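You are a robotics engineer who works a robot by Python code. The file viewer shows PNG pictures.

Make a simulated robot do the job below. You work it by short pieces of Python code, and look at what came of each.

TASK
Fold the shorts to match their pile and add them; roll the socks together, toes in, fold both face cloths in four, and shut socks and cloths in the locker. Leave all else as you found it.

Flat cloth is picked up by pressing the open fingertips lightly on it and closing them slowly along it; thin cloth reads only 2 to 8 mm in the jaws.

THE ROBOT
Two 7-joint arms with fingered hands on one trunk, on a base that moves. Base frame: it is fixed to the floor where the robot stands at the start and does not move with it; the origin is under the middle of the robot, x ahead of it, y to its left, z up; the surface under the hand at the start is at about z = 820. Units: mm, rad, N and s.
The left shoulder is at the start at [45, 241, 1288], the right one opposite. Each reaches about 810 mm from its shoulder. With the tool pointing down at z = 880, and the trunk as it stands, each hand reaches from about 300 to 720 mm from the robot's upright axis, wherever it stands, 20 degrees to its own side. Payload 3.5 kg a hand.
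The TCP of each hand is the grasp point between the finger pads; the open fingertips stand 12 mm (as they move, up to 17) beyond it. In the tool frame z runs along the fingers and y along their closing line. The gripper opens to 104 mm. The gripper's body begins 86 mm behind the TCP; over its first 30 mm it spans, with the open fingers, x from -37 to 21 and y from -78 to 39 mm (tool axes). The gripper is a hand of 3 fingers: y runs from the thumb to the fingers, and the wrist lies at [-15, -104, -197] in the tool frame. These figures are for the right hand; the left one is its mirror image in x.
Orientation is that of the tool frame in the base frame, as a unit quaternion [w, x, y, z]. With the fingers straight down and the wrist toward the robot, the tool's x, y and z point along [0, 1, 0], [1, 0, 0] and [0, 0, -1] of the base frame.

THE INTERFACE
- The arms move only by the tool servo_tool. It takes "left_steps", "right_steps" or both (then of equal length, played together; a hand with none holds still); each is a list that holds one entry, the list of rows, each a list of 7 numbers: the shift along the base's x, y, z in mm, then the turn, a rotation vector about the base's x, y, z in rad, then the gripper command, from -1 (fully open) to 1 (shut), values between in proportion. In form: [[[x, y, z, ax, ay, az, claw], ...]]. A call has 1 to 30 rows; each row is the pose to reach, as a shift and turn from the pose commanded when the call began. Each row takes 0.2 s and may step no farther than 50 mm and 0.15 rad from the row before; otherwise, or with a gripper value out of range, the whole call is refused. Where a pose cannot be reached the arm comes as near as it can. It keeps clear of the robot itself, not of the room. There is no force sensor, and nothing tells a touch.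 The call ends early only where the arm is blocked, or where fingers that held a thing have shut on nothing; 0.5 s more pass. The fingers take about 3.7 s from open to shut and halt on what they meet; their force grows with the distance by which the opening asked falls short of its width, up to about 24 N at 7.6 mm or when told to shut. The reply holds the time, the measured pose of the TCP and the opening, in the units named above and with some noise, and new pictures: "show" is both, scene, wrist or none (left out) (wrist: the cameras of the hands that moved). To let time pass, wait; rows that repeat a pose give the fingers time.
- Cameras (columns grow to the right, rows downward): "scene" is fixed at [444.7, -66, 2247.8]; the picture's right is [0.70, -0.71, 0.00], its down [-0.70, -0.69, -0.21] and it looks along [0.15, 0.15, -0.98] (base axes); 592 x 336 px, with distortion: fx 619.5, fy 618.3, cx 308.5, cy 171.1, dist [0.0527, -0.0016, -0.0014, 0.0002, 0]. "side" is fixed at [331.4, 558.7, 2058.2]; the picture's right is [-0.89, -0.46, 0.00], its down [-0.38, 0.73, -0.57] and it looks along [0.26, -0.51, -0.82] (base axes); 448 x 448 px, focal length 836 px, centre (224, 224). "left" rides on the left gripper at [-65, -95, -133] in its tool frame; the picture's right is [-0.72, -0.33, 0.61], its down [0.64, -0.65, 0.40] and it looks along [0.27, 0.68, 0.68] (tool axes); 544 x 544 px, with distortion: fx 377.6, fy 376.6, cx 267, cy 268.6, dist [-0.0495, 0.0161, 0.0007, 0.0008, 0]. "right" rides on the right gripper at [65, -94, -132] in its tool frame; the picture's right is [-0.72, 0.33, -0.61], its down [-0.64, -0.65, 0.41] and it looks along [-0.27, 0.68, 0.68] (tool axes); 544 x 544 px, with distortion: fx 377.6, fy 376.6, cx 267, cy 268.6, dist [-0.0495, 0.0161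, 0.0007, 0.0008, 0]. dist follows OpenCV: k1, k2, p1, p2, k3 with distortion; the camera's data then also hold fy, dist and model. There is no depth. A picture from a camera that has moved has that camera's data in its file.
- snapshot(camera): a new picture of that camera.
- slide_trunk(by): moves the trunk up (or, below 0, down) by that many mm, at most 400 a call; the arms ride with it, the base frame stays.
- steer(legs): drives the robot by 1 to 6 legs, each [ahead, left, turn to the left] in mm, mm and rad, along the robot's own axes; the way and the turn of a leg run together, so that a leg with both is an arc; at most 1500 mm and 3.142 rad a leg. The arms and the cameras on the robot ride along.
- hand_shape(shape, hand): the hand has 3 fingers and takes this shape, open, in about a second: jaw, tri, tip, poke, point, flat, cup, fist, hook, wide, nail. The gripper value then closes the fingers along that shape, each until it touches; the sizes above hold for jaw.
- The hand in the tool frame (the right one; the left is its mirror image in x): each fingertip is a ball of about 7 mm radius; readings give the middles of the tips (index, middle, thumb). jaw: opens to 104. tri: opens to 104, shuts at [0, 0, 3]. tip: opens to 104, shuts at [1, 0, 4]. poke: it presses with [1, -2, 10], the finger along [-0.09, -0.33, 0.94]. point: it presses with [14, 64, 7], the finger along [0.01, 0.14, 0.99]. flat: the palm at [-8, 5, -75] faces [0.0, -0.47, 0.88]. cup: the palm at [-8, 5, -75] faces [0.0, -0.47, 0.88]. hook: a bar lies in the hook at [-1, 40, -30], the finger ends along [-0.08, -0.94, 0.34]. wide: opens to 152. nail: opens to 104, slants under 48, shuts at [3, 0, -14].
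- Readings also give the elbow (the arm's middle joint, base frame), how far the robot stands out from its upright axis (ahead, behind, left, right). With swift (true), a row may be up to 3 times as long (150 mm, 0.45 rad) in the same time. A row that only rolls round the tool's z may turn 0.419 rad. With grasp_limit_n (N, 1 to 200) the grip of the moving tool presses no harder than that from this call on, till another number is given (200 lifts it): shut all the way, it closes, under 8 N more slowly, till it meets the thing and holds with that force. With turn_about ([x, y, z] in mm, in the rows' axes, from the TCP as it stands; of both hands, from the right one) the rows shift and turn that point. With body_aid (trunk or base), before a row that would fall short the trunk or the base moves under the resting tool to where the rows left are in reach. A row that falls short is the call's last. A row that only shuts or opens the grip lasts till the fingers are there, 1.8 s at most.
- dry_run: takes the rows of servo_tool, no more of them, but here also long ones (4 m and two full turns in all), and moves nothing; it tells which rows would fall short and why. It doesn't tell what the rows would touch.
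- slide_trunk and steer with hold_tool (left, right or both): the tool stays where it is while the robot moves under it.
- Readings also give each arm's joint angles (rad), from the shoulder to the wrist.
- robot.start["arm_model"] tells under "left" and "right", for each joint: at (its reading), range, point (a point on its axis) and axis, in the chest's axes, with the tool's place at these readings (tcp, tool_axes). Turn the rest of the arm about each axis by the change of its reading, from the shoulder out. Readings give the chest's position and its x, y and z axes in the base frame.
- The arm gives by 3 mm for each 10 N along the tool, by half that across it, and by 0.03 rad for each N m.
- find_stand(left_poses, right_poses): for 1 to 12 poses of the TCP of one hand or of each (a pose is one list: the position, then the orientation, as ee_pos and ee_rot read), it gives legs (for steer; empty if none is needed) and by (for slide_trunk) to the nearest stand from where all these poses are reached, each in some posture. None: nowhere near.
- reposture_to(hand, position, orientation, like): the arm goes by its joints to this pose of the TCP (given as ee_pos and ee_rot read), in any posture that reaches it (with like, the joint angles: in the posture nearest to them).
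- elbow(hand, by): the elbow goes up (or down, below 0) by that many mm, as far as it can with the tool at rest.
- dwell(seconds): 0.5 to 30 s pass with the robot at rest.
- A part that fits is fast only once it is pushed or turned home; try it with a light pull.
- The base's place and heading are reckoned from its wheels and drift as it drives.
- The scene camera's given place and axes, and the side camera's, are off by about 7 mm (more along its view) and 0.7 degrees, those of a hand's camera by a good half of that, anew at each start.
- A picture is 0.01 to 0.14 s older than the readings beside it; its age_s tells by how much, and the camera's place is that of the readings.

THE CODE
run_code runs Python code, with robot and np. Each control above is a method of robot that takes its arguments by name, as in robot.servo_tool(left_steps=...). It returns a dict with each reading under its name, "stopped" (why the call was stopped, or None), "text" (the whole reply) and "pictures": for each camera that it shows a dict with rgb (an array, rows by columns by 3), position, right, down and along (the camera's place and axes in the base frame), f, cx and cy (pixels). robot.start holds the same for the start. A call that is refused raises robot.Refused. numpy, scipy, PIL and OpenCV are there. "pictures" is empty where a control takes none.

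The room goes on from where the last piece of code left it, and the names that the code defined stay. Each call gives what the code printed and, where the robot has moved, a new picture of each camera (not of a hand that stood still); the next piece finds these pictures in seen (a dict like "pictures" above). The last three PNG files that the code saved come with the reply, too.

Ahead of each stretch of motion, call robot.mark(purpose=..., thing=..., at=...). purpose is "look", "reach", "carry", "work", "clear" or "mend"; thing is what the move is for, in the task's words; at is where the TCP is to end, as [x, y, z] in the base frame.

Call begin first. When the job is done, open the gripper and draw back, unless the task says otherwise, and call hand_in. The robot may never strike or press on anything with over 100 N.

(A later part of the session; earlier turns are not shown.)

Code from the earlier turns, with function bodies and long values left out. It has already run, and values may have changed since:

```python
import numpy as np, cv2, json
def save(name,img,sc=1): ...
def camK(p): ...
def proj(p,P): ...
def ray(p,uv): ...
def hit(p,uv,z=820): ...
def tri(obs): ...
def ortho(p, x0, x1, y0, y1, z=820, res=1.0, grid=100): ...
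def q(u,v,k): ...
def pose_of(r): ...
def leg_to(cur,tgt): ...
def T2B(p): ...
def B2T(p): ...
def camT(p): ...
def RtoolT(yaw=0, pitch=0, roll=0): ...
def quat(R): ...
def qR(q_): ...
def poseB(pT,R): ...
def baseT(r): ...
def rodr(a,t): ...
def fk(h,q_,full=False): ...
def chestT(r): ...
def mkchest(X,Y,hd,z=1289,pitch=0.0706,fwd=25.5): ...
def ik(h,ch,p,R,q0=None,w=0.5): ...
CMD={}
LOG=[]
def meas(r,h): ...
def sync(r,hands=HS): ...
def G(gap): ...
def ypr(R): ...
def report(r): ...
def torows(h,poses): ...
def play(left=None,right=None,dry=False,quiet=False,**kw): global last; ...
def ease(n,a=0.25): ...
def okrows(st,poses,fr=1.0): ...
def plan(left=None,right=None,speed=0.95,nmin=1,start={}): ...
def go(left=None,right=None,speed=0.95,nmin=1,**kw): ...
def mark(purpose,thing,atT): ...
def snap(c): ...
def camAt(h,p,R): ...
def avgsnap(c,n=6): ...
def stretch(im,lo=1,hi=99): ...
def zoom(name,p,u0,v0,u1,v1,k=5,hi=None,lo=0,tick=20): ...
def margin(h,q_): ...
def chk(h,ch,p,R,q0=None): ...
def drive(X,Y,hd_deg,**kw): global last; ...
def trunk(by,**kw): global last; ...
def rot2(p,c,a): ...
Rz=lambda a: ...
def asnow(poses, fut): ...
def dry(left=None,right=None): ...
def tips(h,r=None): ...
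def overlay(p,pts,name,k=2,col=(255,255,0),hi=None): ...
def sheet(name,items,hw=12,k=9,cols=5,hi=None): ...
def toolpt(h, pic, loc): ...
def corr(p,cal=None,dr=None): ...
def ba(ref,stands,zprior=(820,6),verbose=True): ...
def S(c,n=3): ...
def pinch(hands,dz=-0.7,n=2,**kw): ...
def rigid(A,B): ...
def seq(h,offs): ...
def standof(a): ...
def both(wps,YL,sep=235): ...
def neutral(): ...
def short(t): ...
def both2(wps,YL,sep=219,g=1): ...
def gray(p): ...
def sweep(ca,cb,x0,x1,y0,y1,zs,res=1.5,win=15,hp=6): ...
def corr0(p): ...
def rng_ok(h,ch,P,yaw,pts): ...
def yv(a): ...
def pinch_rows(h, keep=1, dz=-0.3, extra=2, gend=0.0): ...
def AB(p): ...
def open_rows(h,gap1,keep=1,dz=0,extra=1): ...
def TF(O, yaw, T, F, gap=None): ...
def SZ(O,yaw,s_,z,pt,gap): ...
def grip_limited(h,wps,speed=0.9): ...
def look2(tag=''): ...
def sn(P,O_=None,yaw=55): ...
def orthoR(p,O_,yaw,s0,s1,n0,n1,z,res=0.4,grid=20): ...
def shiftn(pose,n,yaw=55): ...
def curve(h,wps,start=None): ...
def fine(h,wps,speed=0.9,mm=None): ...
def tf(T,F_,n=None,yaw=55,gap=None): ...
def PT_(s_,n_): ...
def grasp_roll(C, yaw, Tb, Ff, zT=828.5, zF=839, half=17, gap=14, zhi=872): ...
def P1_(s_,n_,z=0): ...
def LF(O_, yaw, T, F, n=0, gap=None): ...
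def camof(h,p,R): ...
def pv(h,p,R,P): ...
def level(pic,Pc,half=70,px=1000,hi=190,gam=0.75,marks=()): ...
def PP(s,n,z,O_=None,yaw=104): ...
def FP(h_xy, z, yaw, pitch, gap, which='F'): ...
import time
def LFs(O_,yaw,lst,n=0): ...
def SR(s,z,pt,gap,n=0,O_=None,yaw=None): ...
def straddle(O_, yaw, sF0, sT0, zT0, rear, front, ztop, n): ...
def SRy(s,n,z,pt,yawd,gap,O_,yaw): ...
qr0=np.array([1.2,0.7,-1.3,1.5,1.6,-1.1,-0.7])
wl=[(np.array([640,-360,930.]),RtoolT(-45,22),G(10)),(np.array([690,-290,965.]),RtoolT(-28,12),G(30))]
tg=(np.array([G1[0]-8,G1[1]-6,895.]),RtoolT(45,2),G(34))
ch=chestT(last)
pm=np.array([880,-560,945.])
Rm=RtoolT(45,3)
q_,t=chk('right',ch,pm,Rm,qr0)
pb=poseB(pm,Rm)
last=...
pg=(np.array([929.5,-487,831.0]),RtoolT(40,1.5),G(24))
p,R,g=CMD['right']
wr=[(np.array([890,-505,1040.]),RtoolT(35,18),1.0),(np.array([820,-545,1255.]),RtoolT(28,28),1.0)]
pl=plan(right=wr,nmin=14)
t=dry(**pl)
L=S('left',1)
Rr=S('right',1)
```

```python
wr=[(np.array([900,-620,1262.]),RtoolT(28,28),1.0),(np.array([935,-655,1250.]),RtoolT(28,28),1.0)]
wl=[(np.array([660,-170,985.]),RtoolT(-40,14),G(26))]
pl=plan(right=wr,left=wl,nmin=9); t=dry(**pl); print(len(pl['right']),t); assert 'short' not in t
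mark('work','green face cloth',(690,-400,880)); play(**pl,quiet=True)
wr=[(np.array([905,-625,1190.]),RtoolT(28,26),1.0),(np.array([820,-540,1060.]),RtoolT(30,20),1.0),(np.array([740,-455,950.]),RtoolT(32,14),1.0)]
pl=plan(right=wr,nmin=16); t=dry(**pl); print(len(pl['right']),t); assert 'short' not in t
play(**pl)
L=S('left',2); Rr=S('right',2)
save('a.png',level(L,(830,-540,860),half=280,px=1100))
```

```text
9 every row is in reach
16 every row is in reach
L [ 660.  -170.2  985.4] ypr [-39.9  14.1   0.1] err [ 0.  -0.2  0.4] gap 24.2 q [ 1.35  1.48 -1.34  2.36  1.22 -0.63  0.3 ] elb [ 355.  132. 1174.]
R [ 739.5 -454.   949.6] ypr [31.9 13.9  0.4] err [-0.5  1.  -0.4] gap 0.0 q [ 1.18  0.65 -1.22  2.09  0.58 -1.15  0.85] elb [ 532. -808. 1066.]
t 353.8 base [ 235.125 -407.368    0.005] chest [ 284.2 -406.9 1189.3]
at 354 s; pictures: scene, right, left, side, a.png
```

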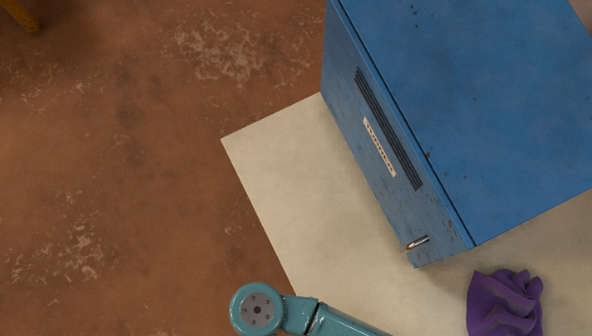

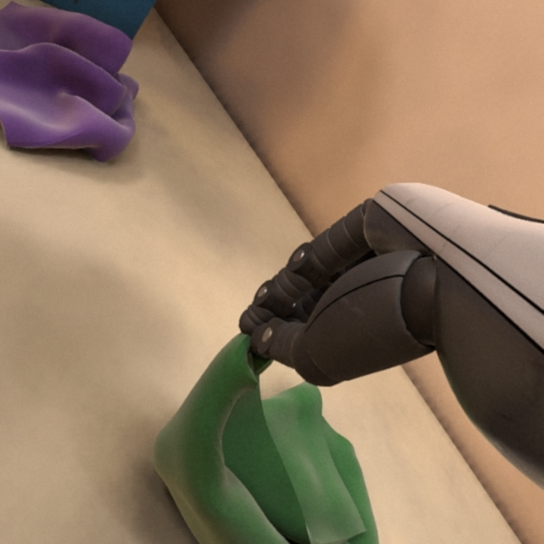

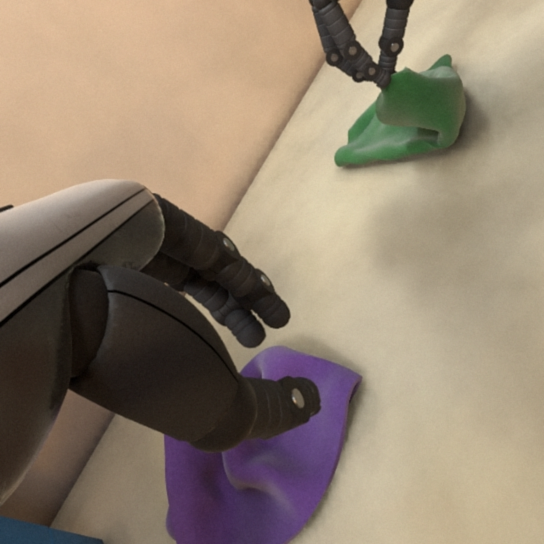

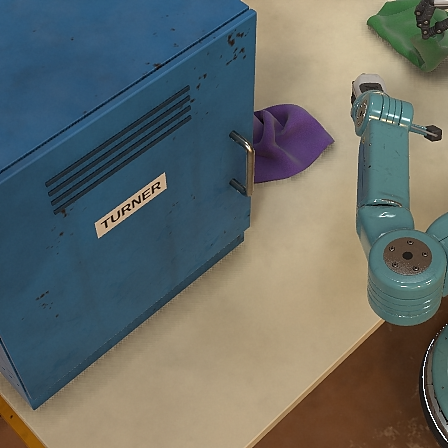

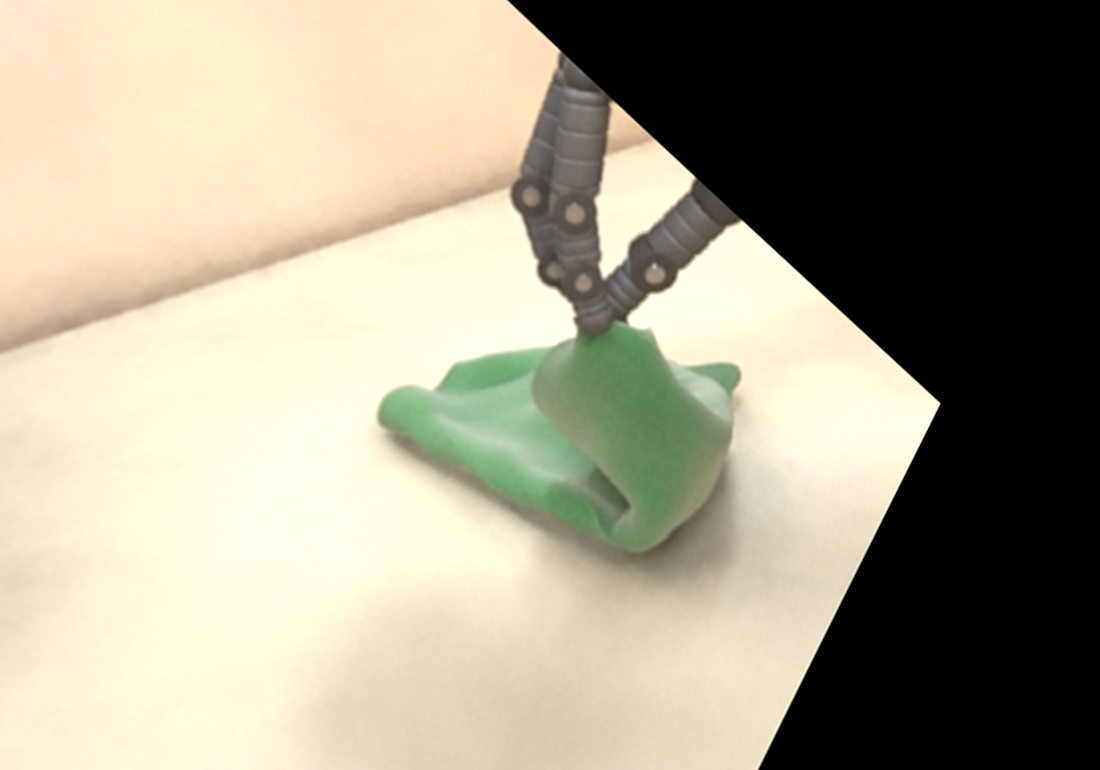

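```python
L=S('left',6); Rr=S('right',6); sd=S('side',8)
save('a.png',np.hstack([ortho(c_,620,1020,-740,-340,z=835,res=0.7,grid=50) for c_ in (Rr,L,sd)]))
save('b.png',level(Rr,(800,-520,860),half=170,px=1000))
zoom('c.png',sd,355,0,448,85,k=9,hi=170)
```

```text
at 354 s; pictures: a.png, b.png, c.png
```

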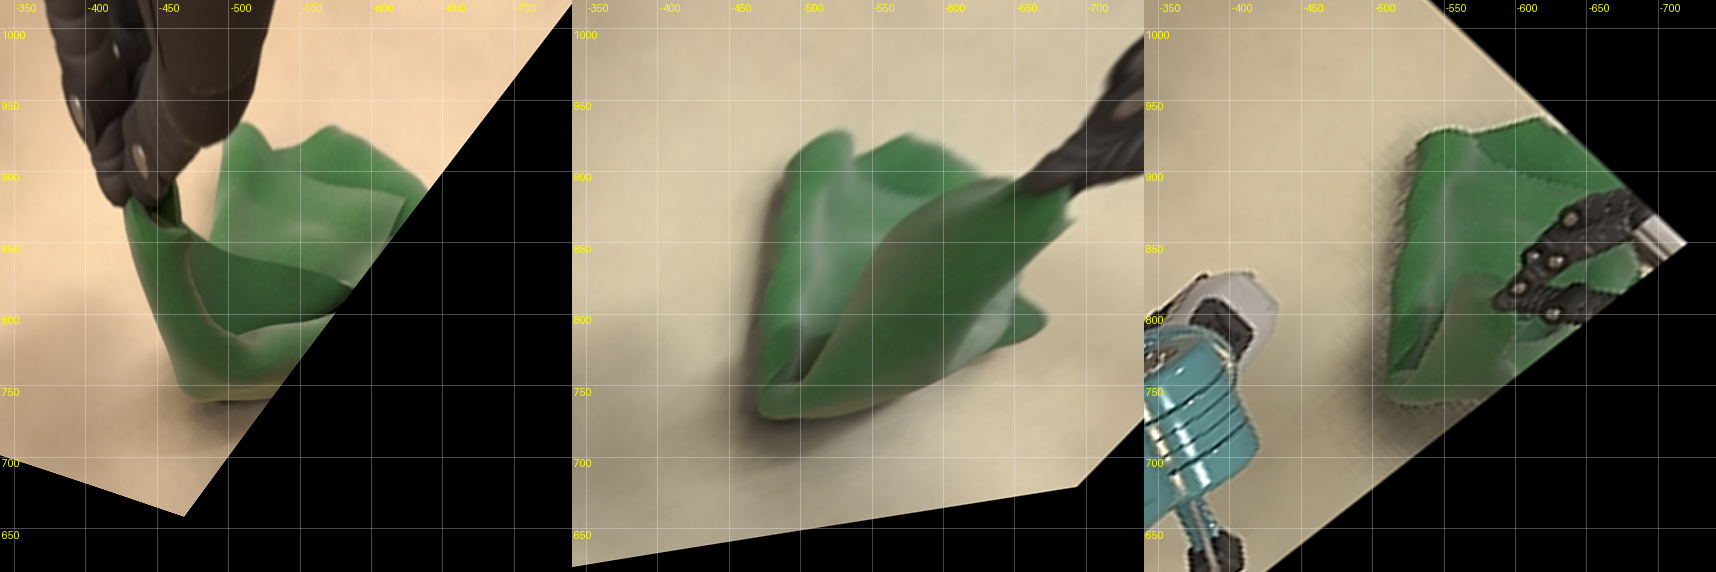

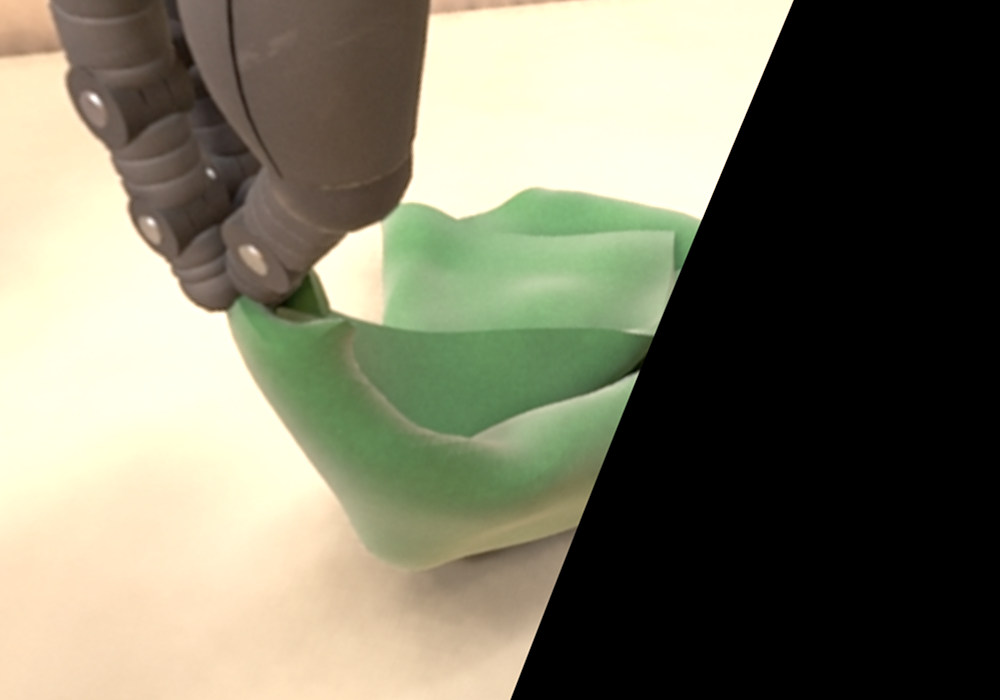

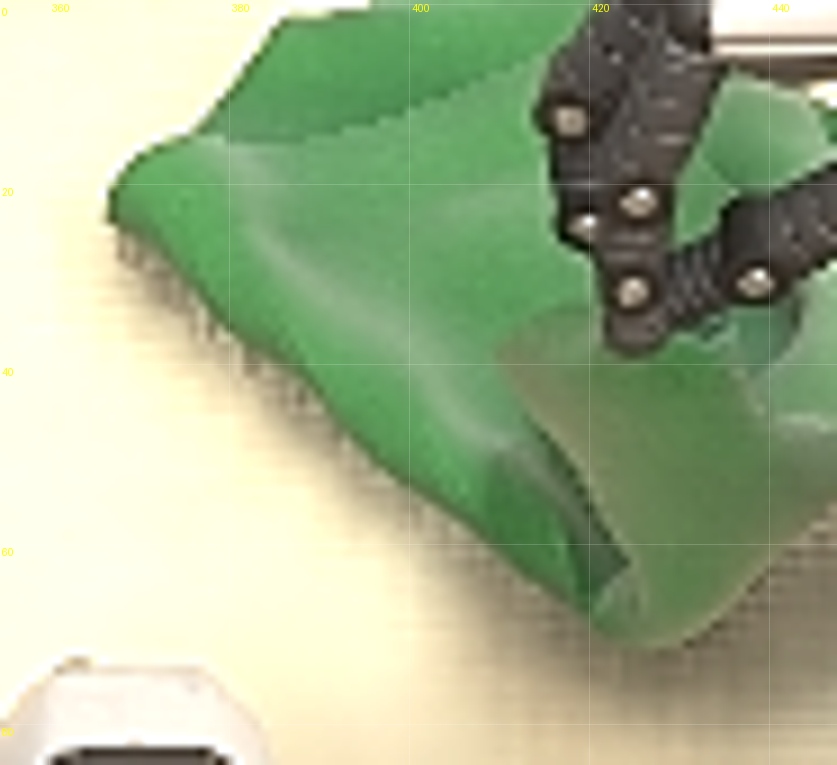

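```python
wr=[(np.array([692,-405,885.]),RtoolT(34,8),1.0),(np.array([660,-368,840.]),RtoolT(36,4),1.0)]
pl=plan(right=wr,nmin=8); t=dry(**pl); print(len(pl['right']),t); assert 'short' not in t
mark('work','green face cloth',wr[-1][0]); play(**pl,quiet=True)
play(right=open_rows('right',22,keep=0,dz=4),quiet=True)
wr=[(np.array([664,-385,900.]),RtoolT(38,4),G(28)),(np.array([730,-560,965.]),RtoolT(50,0),G(34)),(np.array([800,-660,965.]),RtoolT(62,-4),G(36))]
wl=[(np.array([650,-200,975.]),RtoolT(-42,10),G(24)),(np.array([645,-330,925.]),RtoolT(-45,3),G(24))]
pl=plan(right=wr,left=wl,nmin=12); t=dry(**pl); print(len(pl['right']),t); assert 'short' not in t
mark('reach','green face cloth',wr[-1][0]); play(**pl)
L=S('left',6); Rr=S('right',6); sd=S('side',8)
save('a.png',np.hstack([ortho(c_,600,1000,-740,-320,z=830,res=0.7,grid=50) for c_ in (Rr,L,sd)]))
save('b.png',np.hstack([level(Rr,(800,-540,835),half=220,px=800),level(L,(790,-520,835),half=220,px=800)]))
```

```text
8 every row is in reach
12 every row is in reach
L [ 644.9 -329.8  924.8] ypr [-44.9   3.3   0.2] err [-0.1  0.2 -0.2] gap 22.6 q [ 1.33  0.82 -1.43  2.31  0.81 -1.1   0.77] elb [ 514.   36. 1105.]
R [ 799.9 -659.3  965.4] ypr [61.9 -4.2  0.3] err [-0.1  0.7  0.4] gap 36.3 q [ 1.36  0.83 -1.07  1.42  1.62 -1.28 -0.6 ] elb [ 517. -854. 1124.]
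t 361.3 base [ 235.125 -407.368    0.005] chest [ 284.1 -406.8 1189.1]
at 361 s; pictures: scene, right, left, side, a.png, b.png
```

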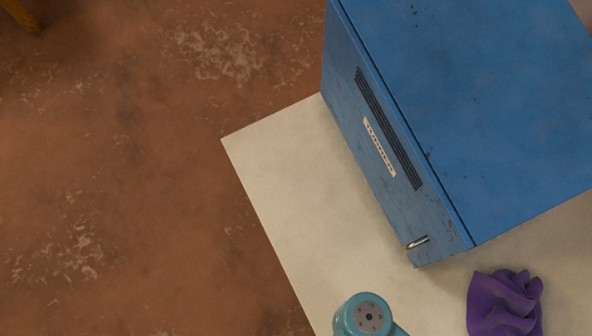

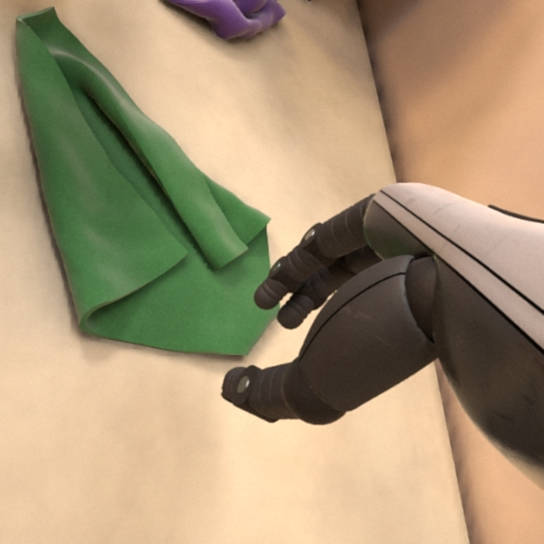

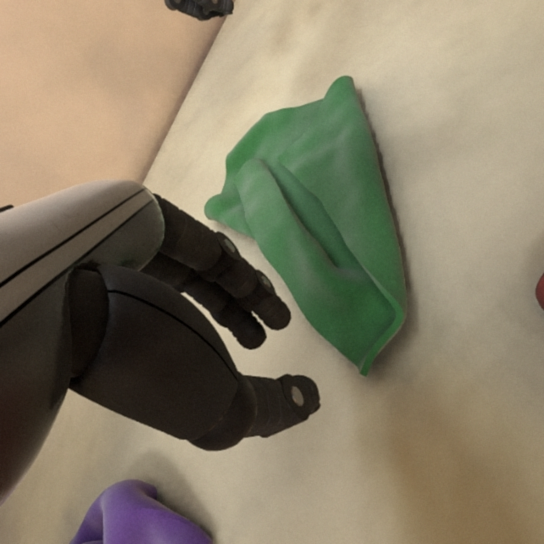

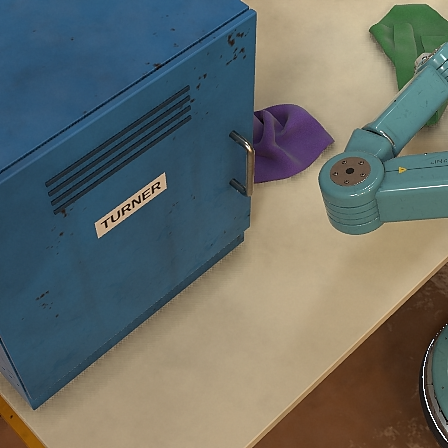

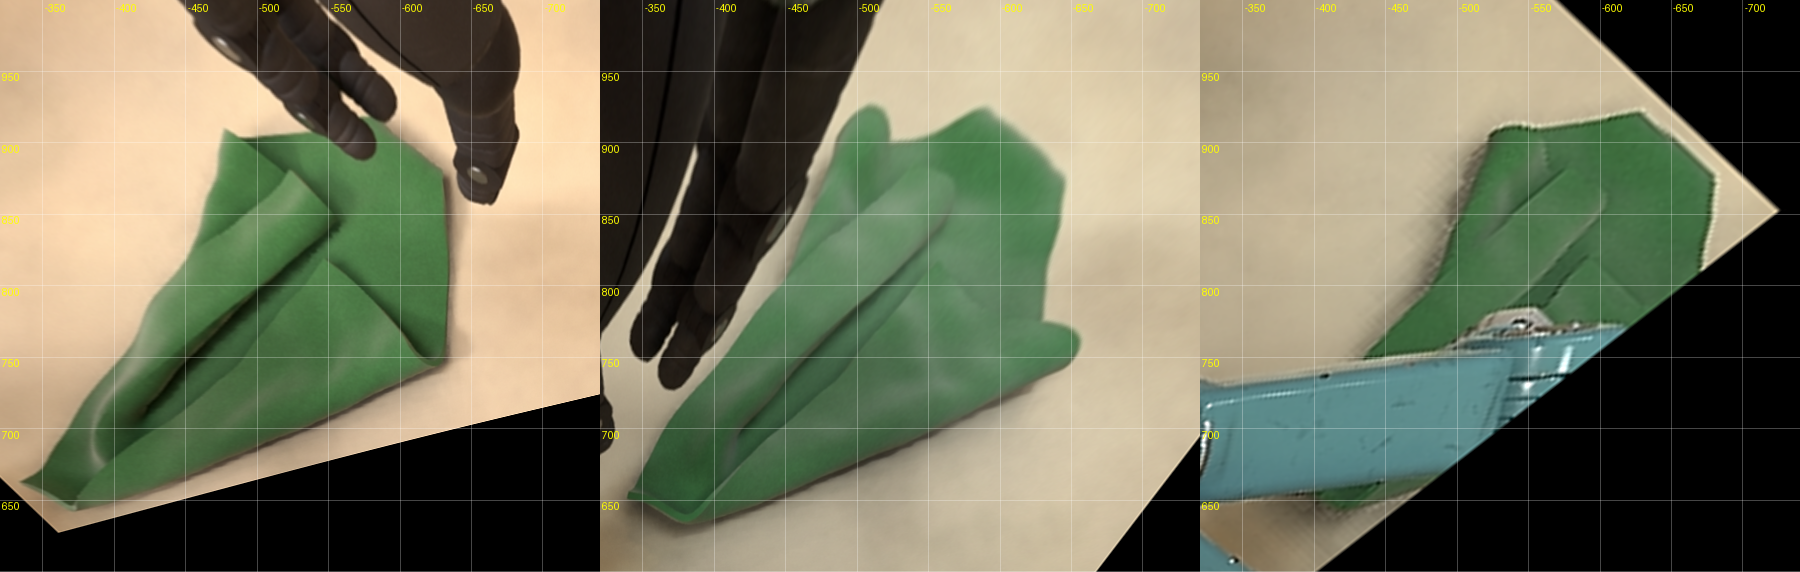

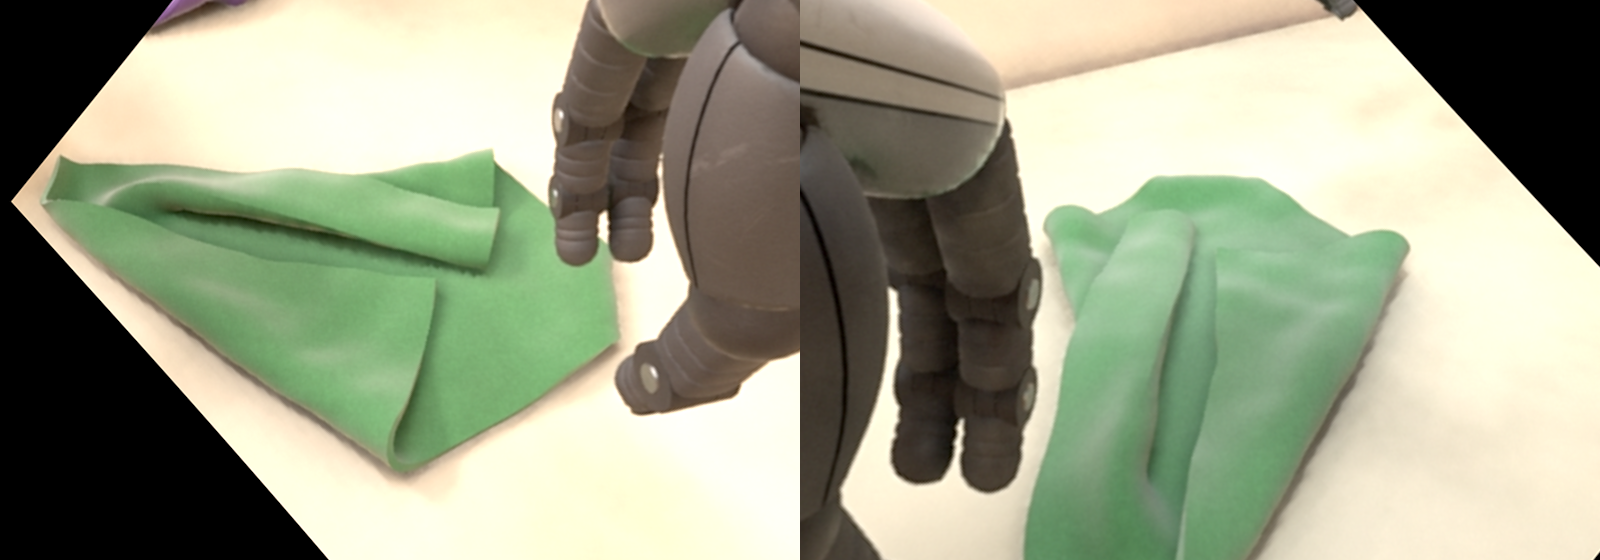

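```python
L=S('left',12); Rr=S('right',12)
zoom('a.png',Rr,65,215,235,365,k=6,hi=170)
zoom('b.png',L,225,65,375,195,k=7,hi=130,lo=30)
zoom('c.png',L,320,270,430,390,k=7,hi=130)
```

```text
at 361 s; pictures: a.png, b.png, c.png
```

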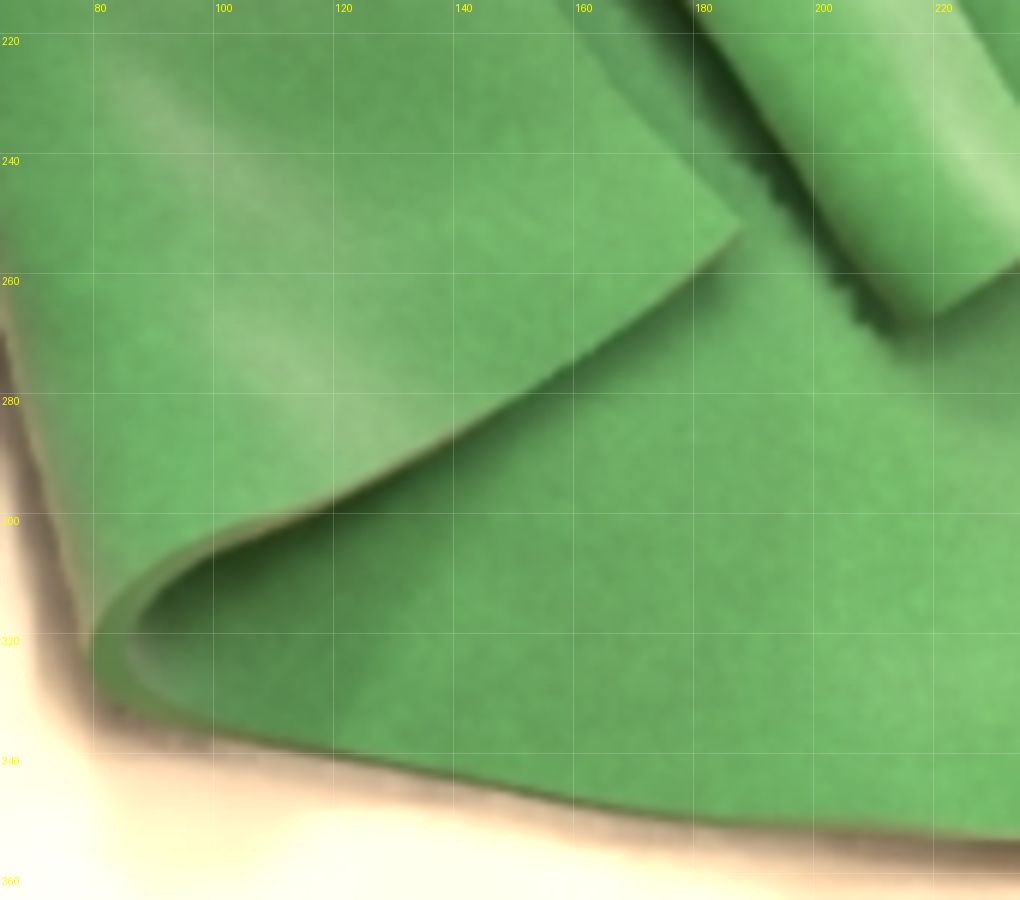

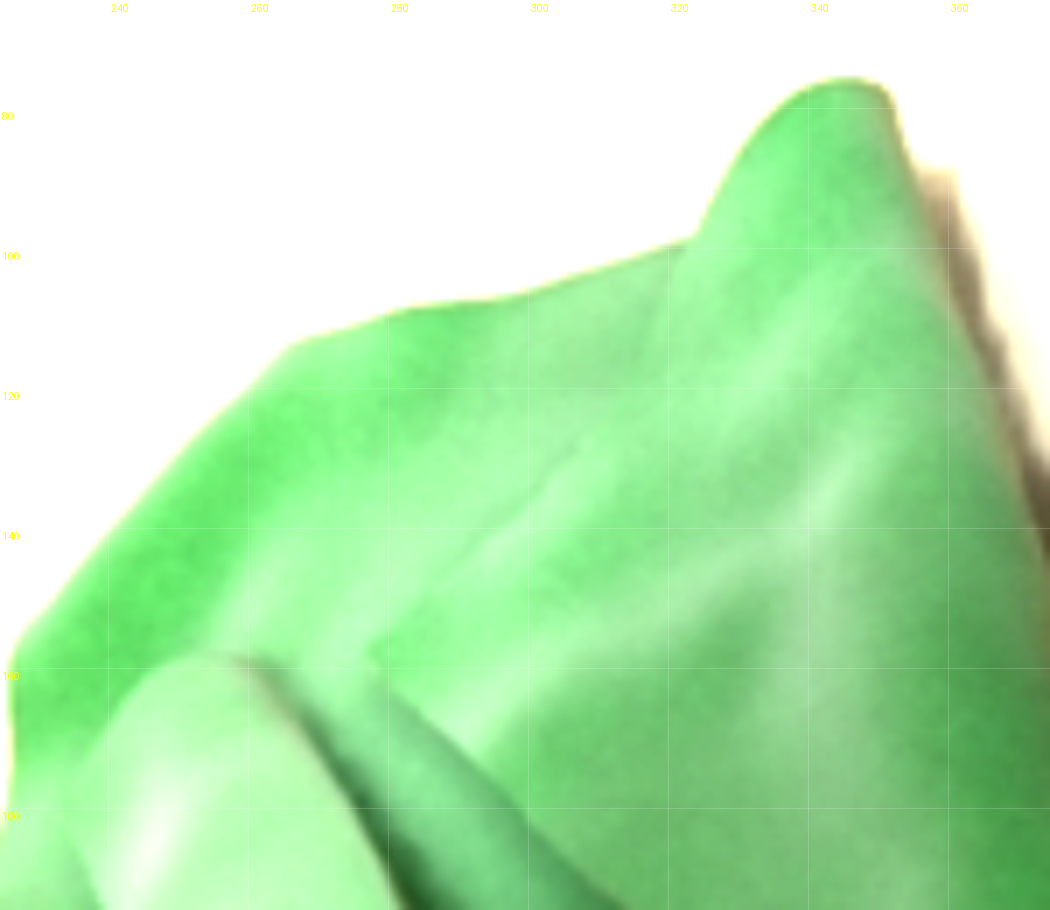

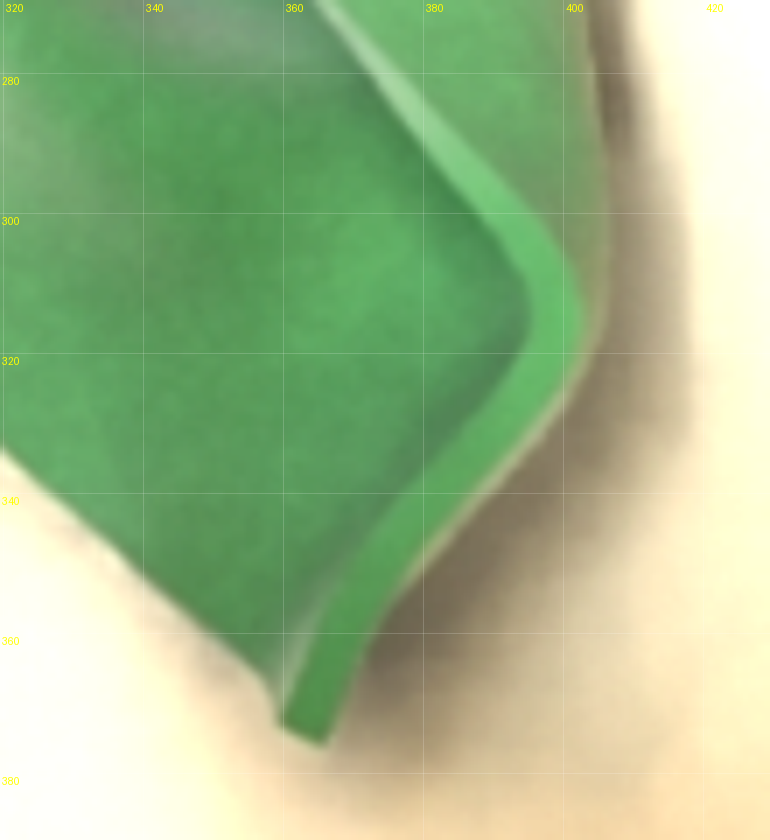

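```python
print('G4',tri([(Rr,(188,252.5)),(L,(276.5,157.5))]))
print('G1',tri([(Rr,(53,7)),(L,(362.5,374))]))
print('bend',tri([(Rr,(17,20)),(L,(400,314))]))
print('G3a',tri([(Rr,(242,355)),(L,(267,113))]))
# wing's lower edge: match right-picture points against the left picture's edge polyline
polyL=np.array([(276.5,157.5),(290,144),(300,136),(308,127),(323,100),(328,89),(336,79),(345,75.5),(351,78)])
t_=np.linspace(0,1,30)[:,None]; pts=np.vstack([a*(1-t_)+b*t_ for a,b in zip(polyL[:-1],polyL[1:])])
for uv in [(175,263),(160,274),(140,286),(120,297),(100,303),(88,310)]:
    best=min(((sum(tri([(Rr,uv),(L,q)])[1]),tuple(q)) for q in pts)); print(uv,np.round(tri([(Rr,uv),(L,best[1])])[0],1),round(best[0],1))
for uv in [(330,345),(355,364),(385,340),(385,293),(365,272)]: print(uv,[np.round(hit(L,uv,z),0).tolist() for z in (825,835)])
zoom('a.png',Rr,0,0,130,120,k=7,hi=170)
```

```text
G4 (array([ 814.65520664, -551.39224292,  835.04034912]), [2.3, 2.3])
G1 (array([ 659.34220835, -338.14889072,  829.02839662]), [4.7, 4.7])
bend (array([ 640.66312272, -379.94505302,  832.34315073]), [4.4, 4.4])
G3a (array([ 866.03912686, -634.35322809,  837.95690969]), [4.8, 4.8])
(175, 263) [ 807.2 -561.6  832.5] 0.0
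(160, 274) [ 796.2 -574.1  831.1] 0.2
(140, 286) [ 781.3 -588.5  831.9] 0.2
(120, 297) [ 766.  -603.5  839.7] 0.2
(100, 303) [ 751.5 -614.   848.9] 0.0
(88, 310) [ 744.7 -620.7  850.3] 0.2
(330, 345) [[687.0, -356.0, 825.0], [680.0, -354.0, 835.0]]
(355, 364) [[664.0, -346.0, 825.0], [658.0, -344.0, 835.0]]
(385, 340) [[646.0, -365.0, 825.0], [641.0, -362.0, 835.0]]
(385, 293) [[654.0, -398.0, 825.0], [648.0, -394.0, 835.0]]
(365, 272) [[674.0, -415.0, 825.0], [667.0, -410.0, 835.0]]
at 361 s; pictures: a.png
```

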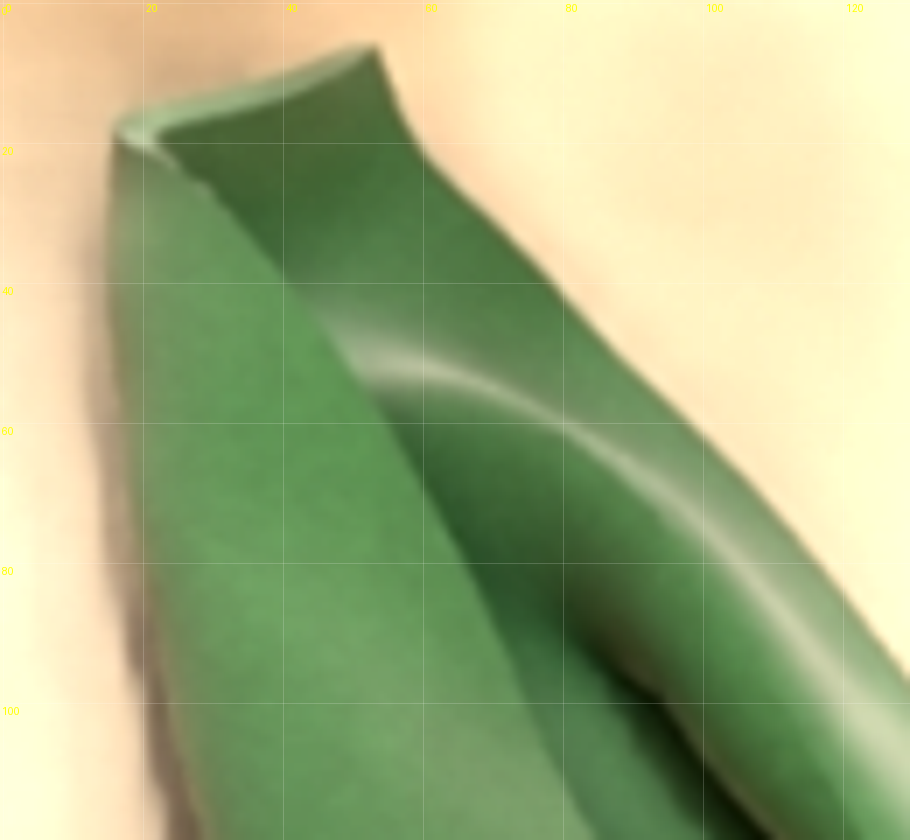

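```python
wr=[(np.array([790,-640,935.]),RtoolT(10,-18),G(36)),FP((782,-624),868,-41,-35,36)]
wl=[FP((672,-364),862,-28,3,26)]
pl=plan(right=wr,left=wl,nmin=8); t=dry(**pl); print(len(pl['right']),t); assert 'short' not in t
mark('reach','green face cloth',wr[-1][0]); play(**pl)
L=S('left',5); Rr=S('right',5)
save('a.png',np.hstack([ortho(Rr,700,880,-660,-500,z=830,res=0.3,grid=20),ortho(L,600,780,-450,-290,z=830,res=0.3,grid=20)]))
print(np.round(tips('right'),1),np.round(tips('left'),1))
```

```text
17 every row is in reach
L [ 653.2 -354.4  864.5] ypr [-28.    2.9  -0.1] err [-0.8  0.  -0. ] gap 23.0 q [ 1.16  0.64 -1.48  2.22  0.46 -1.3   1.12] elb [ 525.   -9. 1052.]
R [ 767.7 -611.3  885.5] ypr [-41.  -35.    0.1] err [-0.3  0.5  0.1] gap 36.3 q [ 1.34  0.63 -1.23  1.4   1.23 -1.62  1.43] elb [ 550. -803. 1100.]
t 365.2 base [ 235.125 -407.368    0.005] chest [ 284.5 -406.9 1188.4]
[[ 785.4 -618.9  868.4]
 [ 773.7 -631.8  866.7]
 [ 750.7 -596.3  897.6]] [[ 668.7 -370.   861.7]
 [ 676.4 -353.8  861.7]
 [ 634.4 -344.   859.2]]
at 365 s; pictures: scene, right, left, side, a.png
```

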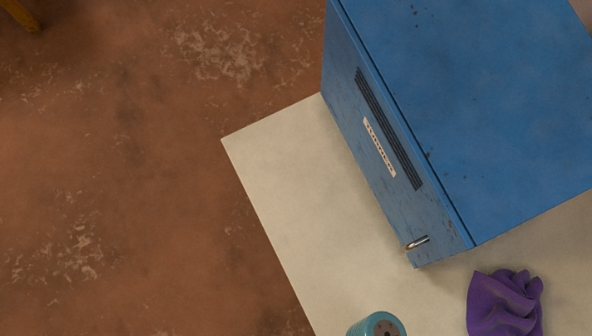

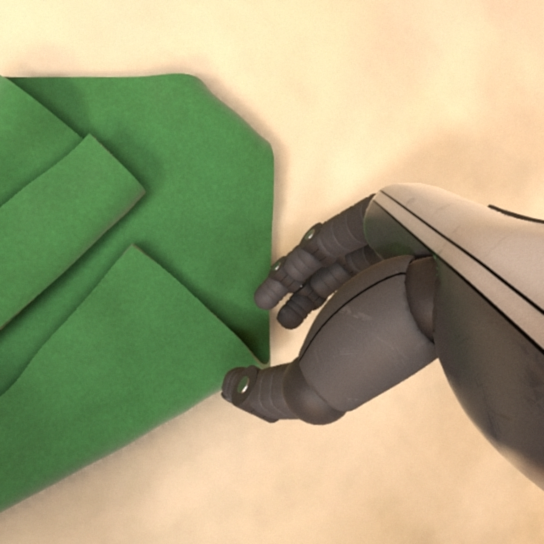

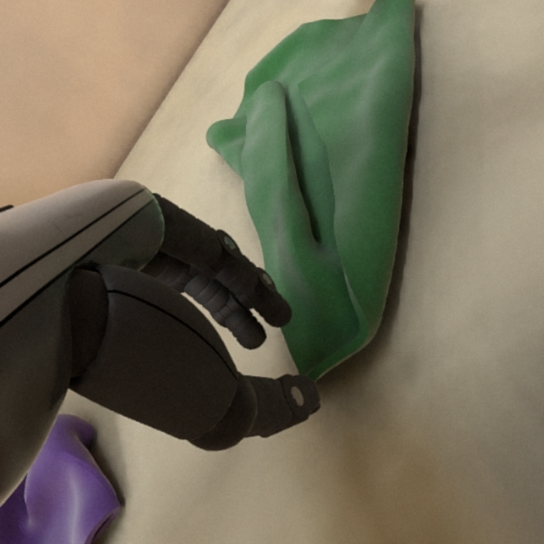

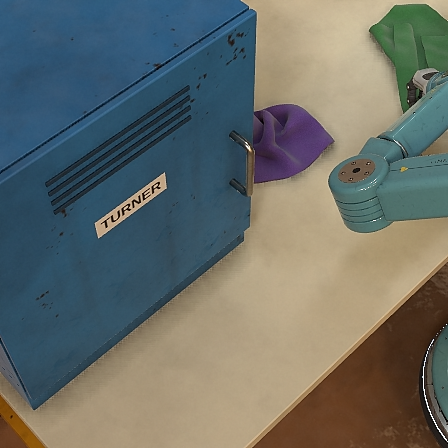

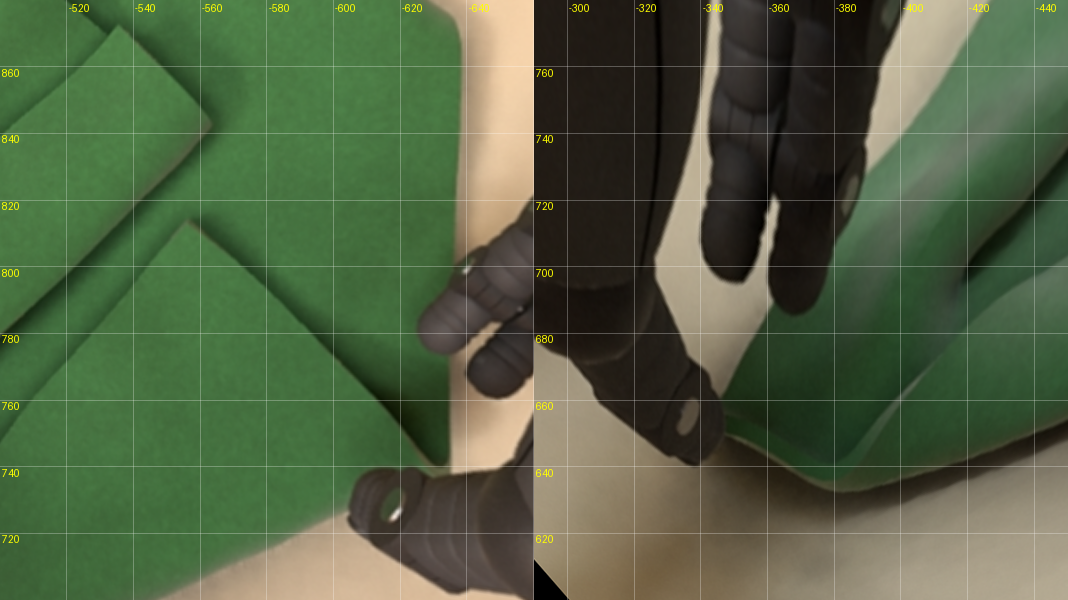

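```python
wr=[FP((778,-624),845,-41,-35,36),FP((777,-623),833.5,-41,-35,36)]
wl=[FP((664,-373),845,-28,2.5,24),FP((664,-373),828.3,-28,2.5,24)]
pl=plan(right=wr,left=wl,nmin=5); t=dry(**pl); print(len(pl['right']),t); assert 'short' not in t
mark('reach','green face cloth',wr[-1][0]); play(**pl)
rl=pinch_rows('left',keep=1,dz=0,extra=2)
rr=fine('right',[FP((752,-601),833.5,-41,-35,36),FP((770,-580),834,-34,-34,34),FP((791,-556),834.5,-15,-32,30)],mm=9)
t=dry(right=rr,left=rl); print(len(rr),len(rl),t); assert 'short' not in t
play(right=rr,left=rl)
print(last['left_fingertips'])
L=S('left',4); Rr=S('right',4)
save('a.png',np.hstack([level(Rr,(795,-560,835),half=80,px=750),level(L,(655,-370,835),half=60,px=750)]))
```

```text
5 every row is in reach
L [ 647.4 -364.4  833.4] ypr [-28.1   2.7  -0.1] err [ 0.5 -0.5  2.3] gap 23.8 q [ 1.11  0.6  -1.54  2.16  0.37 -1.26  1.15] elb [ 523.  -19. 1037.]
R [ 762.4 -610.   851.1] ypr [-40.9 -35.    0.2] err [-0.6  0.8  0.2] gap 36.3 q [ 1.28  0.63 -1.25  1.39  1.18 -1.56  1.43] elb [ 545. -802. 1085.]
t 366.6 base [ 235.125 -407.368    0.005] chest [ 284.2 -406.8 1188.6]
25 6 every row is in reach
L [ 655.8 -370.   833.5] ypr [-28.2   2.6  -0.3] err [-0.6 -1.   2.4] gap 0.0 q [ 1.12  0.58 -1.53  2.12  0.39 -1.24  1.13] elb [ 527.  -25. 1037.]
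R [ 774.4 -551.   849.7] ypr [-15.4 -32.1   0. ] err [-0.3  0.6  0.4] gap 31.6 q [ 1.34  0.44 -1.33  1.27  1.15 -1.5   1.07] elb [ 573. -750. 1089.]
t 372.0 base [ 235.125 -407.368    0.005] chest [ 284.  -407.  1188.5]
[[-5.7, 3.0, 3.6], [11.0, 3.2, 3.4], [0.6, -8.2, 4.4]]
at 372 s; pictures: scene, right, left, side, a.png
```

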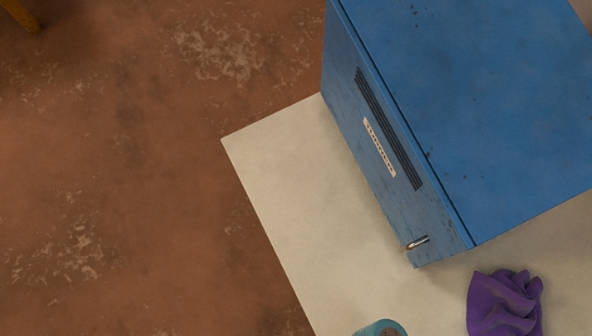

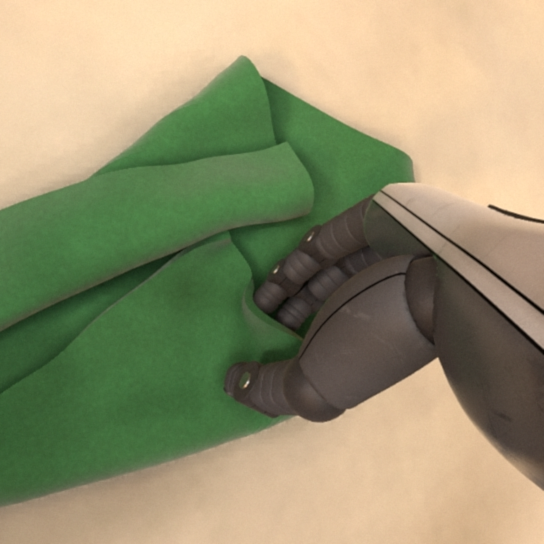

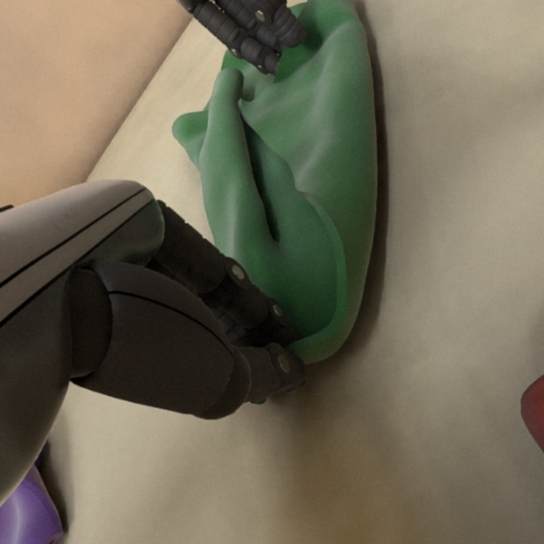

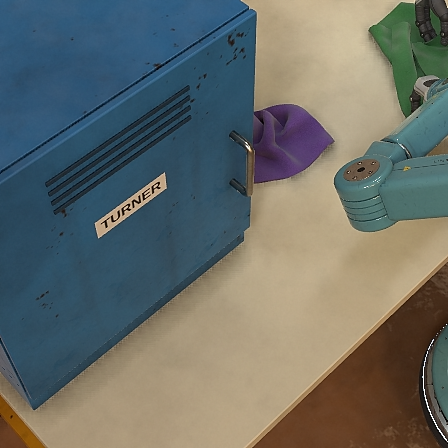

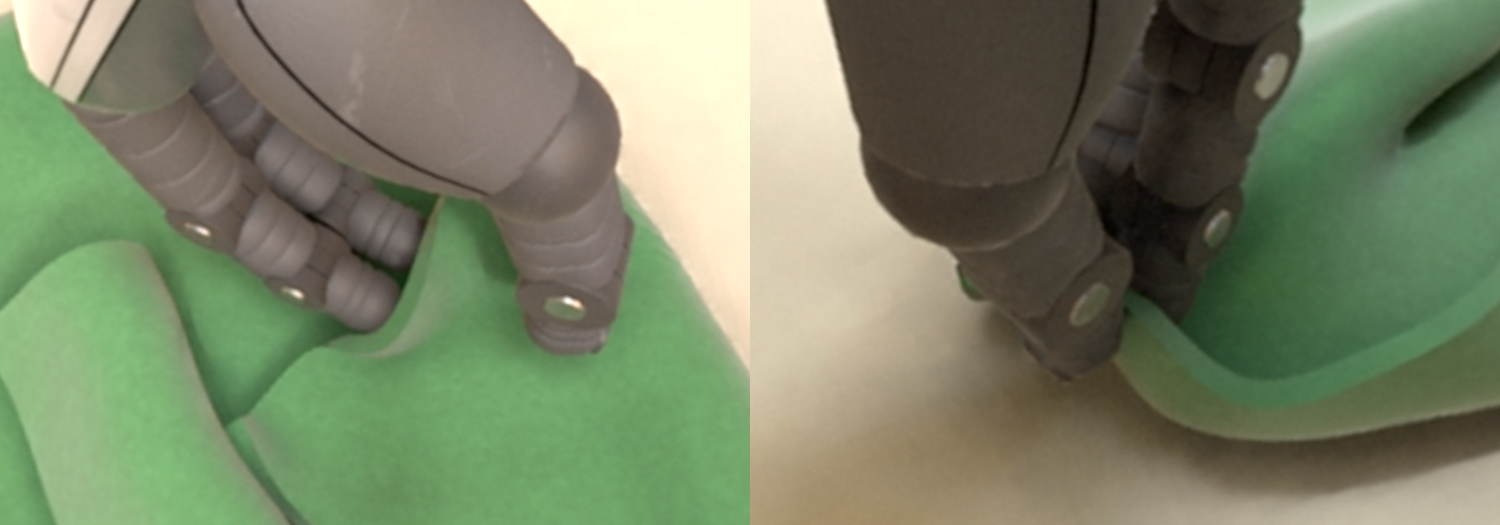

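```python
rr=fine('right',[FP((788,-555),834.5,-15,-26,16),FP((785,-554),835,-15,-20,0)],mm=5); rr+=[rr[-1]]
t=dry(right=rr); print(len(rr),t); assert 'short' not in t
mark('reach','green face cloth',rr[-1][0]); play(right=rr)
print(last['right_fingertips'])
wr=[(np.array([770,-560,880.]),RtoolT(-12,-10),1.0),(np.array([735,-590,925.]),RtoolT(-5,5),1.0)]
wl=[(np.array([660,-372,870.]),RtoolT(-25,5),1.0),(np.array([685,-372,925.]),RtoolT(-18,10),1.0)]
pl=plan(right=wr,left=wl,nmin=8); t=dry(**pl); print(len(pl['right']),t); assert 'short' not in t
mark('work','green face cloth',wr[-1][0]); play(**pl)
L=S('left',4); Rr=S('right',4)
save('a.png',np.hstack([level(Rr,(730,-570,905),half=110,px=750),level(L,(700,-440,900),half=130,px=750)]))
```

```text
6 every row is in reach
L [ 655.8 -370.   833.5] ypr [-28.2   2.6  -0.3] err [-0.6 -1.   2.4] gap 0.0 q [ 1.12  0.58 -1.53  2.12  0.39 -1.24  1.13] elb [ 527.  -25. 1037.]
R [ 779.  -552.3  841.5] ypr [-15.2 -20.3   0.1] err [-0.6  0.3  0.7] gap 0.0 q [ 1.31  0.51 -1.37  1.48  0.95 -1.43  1.24] elb [ 562. -769. 1082.]
t 374.0 base [ 235.125 -407.368    0.005] chest [ 284.  -407.  1188.5]
[[6.8, 3.7, 4.0], [-11.4, 2.9, 4.8], [0.5, -10.7, 4.3]]
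8 every row is in reach
L [ 685.  -372.1  925.2] ypr [-18.1  10.1  -0.1] err [-0.  -0.1  0.2] gap 0.0 q [ 1.23  0.53 -1.4   2.23  0.4  -1.51  1.26] elb [ 549.  -39. 1061.]
R [ 734.7 -589.1  924.6] ypr [-5.   4.9  0.2] err [-0.3  0.9 -0.4] gap 0.0 q [ 1.35  0.85 -1.42  2.17  0.58 -1.47  1.42] elb [ 512. -856. 1111.]
t 376.4 base [ 235.125 -407.368    0.005] chest [ 284.6 -406.8 1188.2]
at 377 s; pictures: scene, right, left, side, a.png
```

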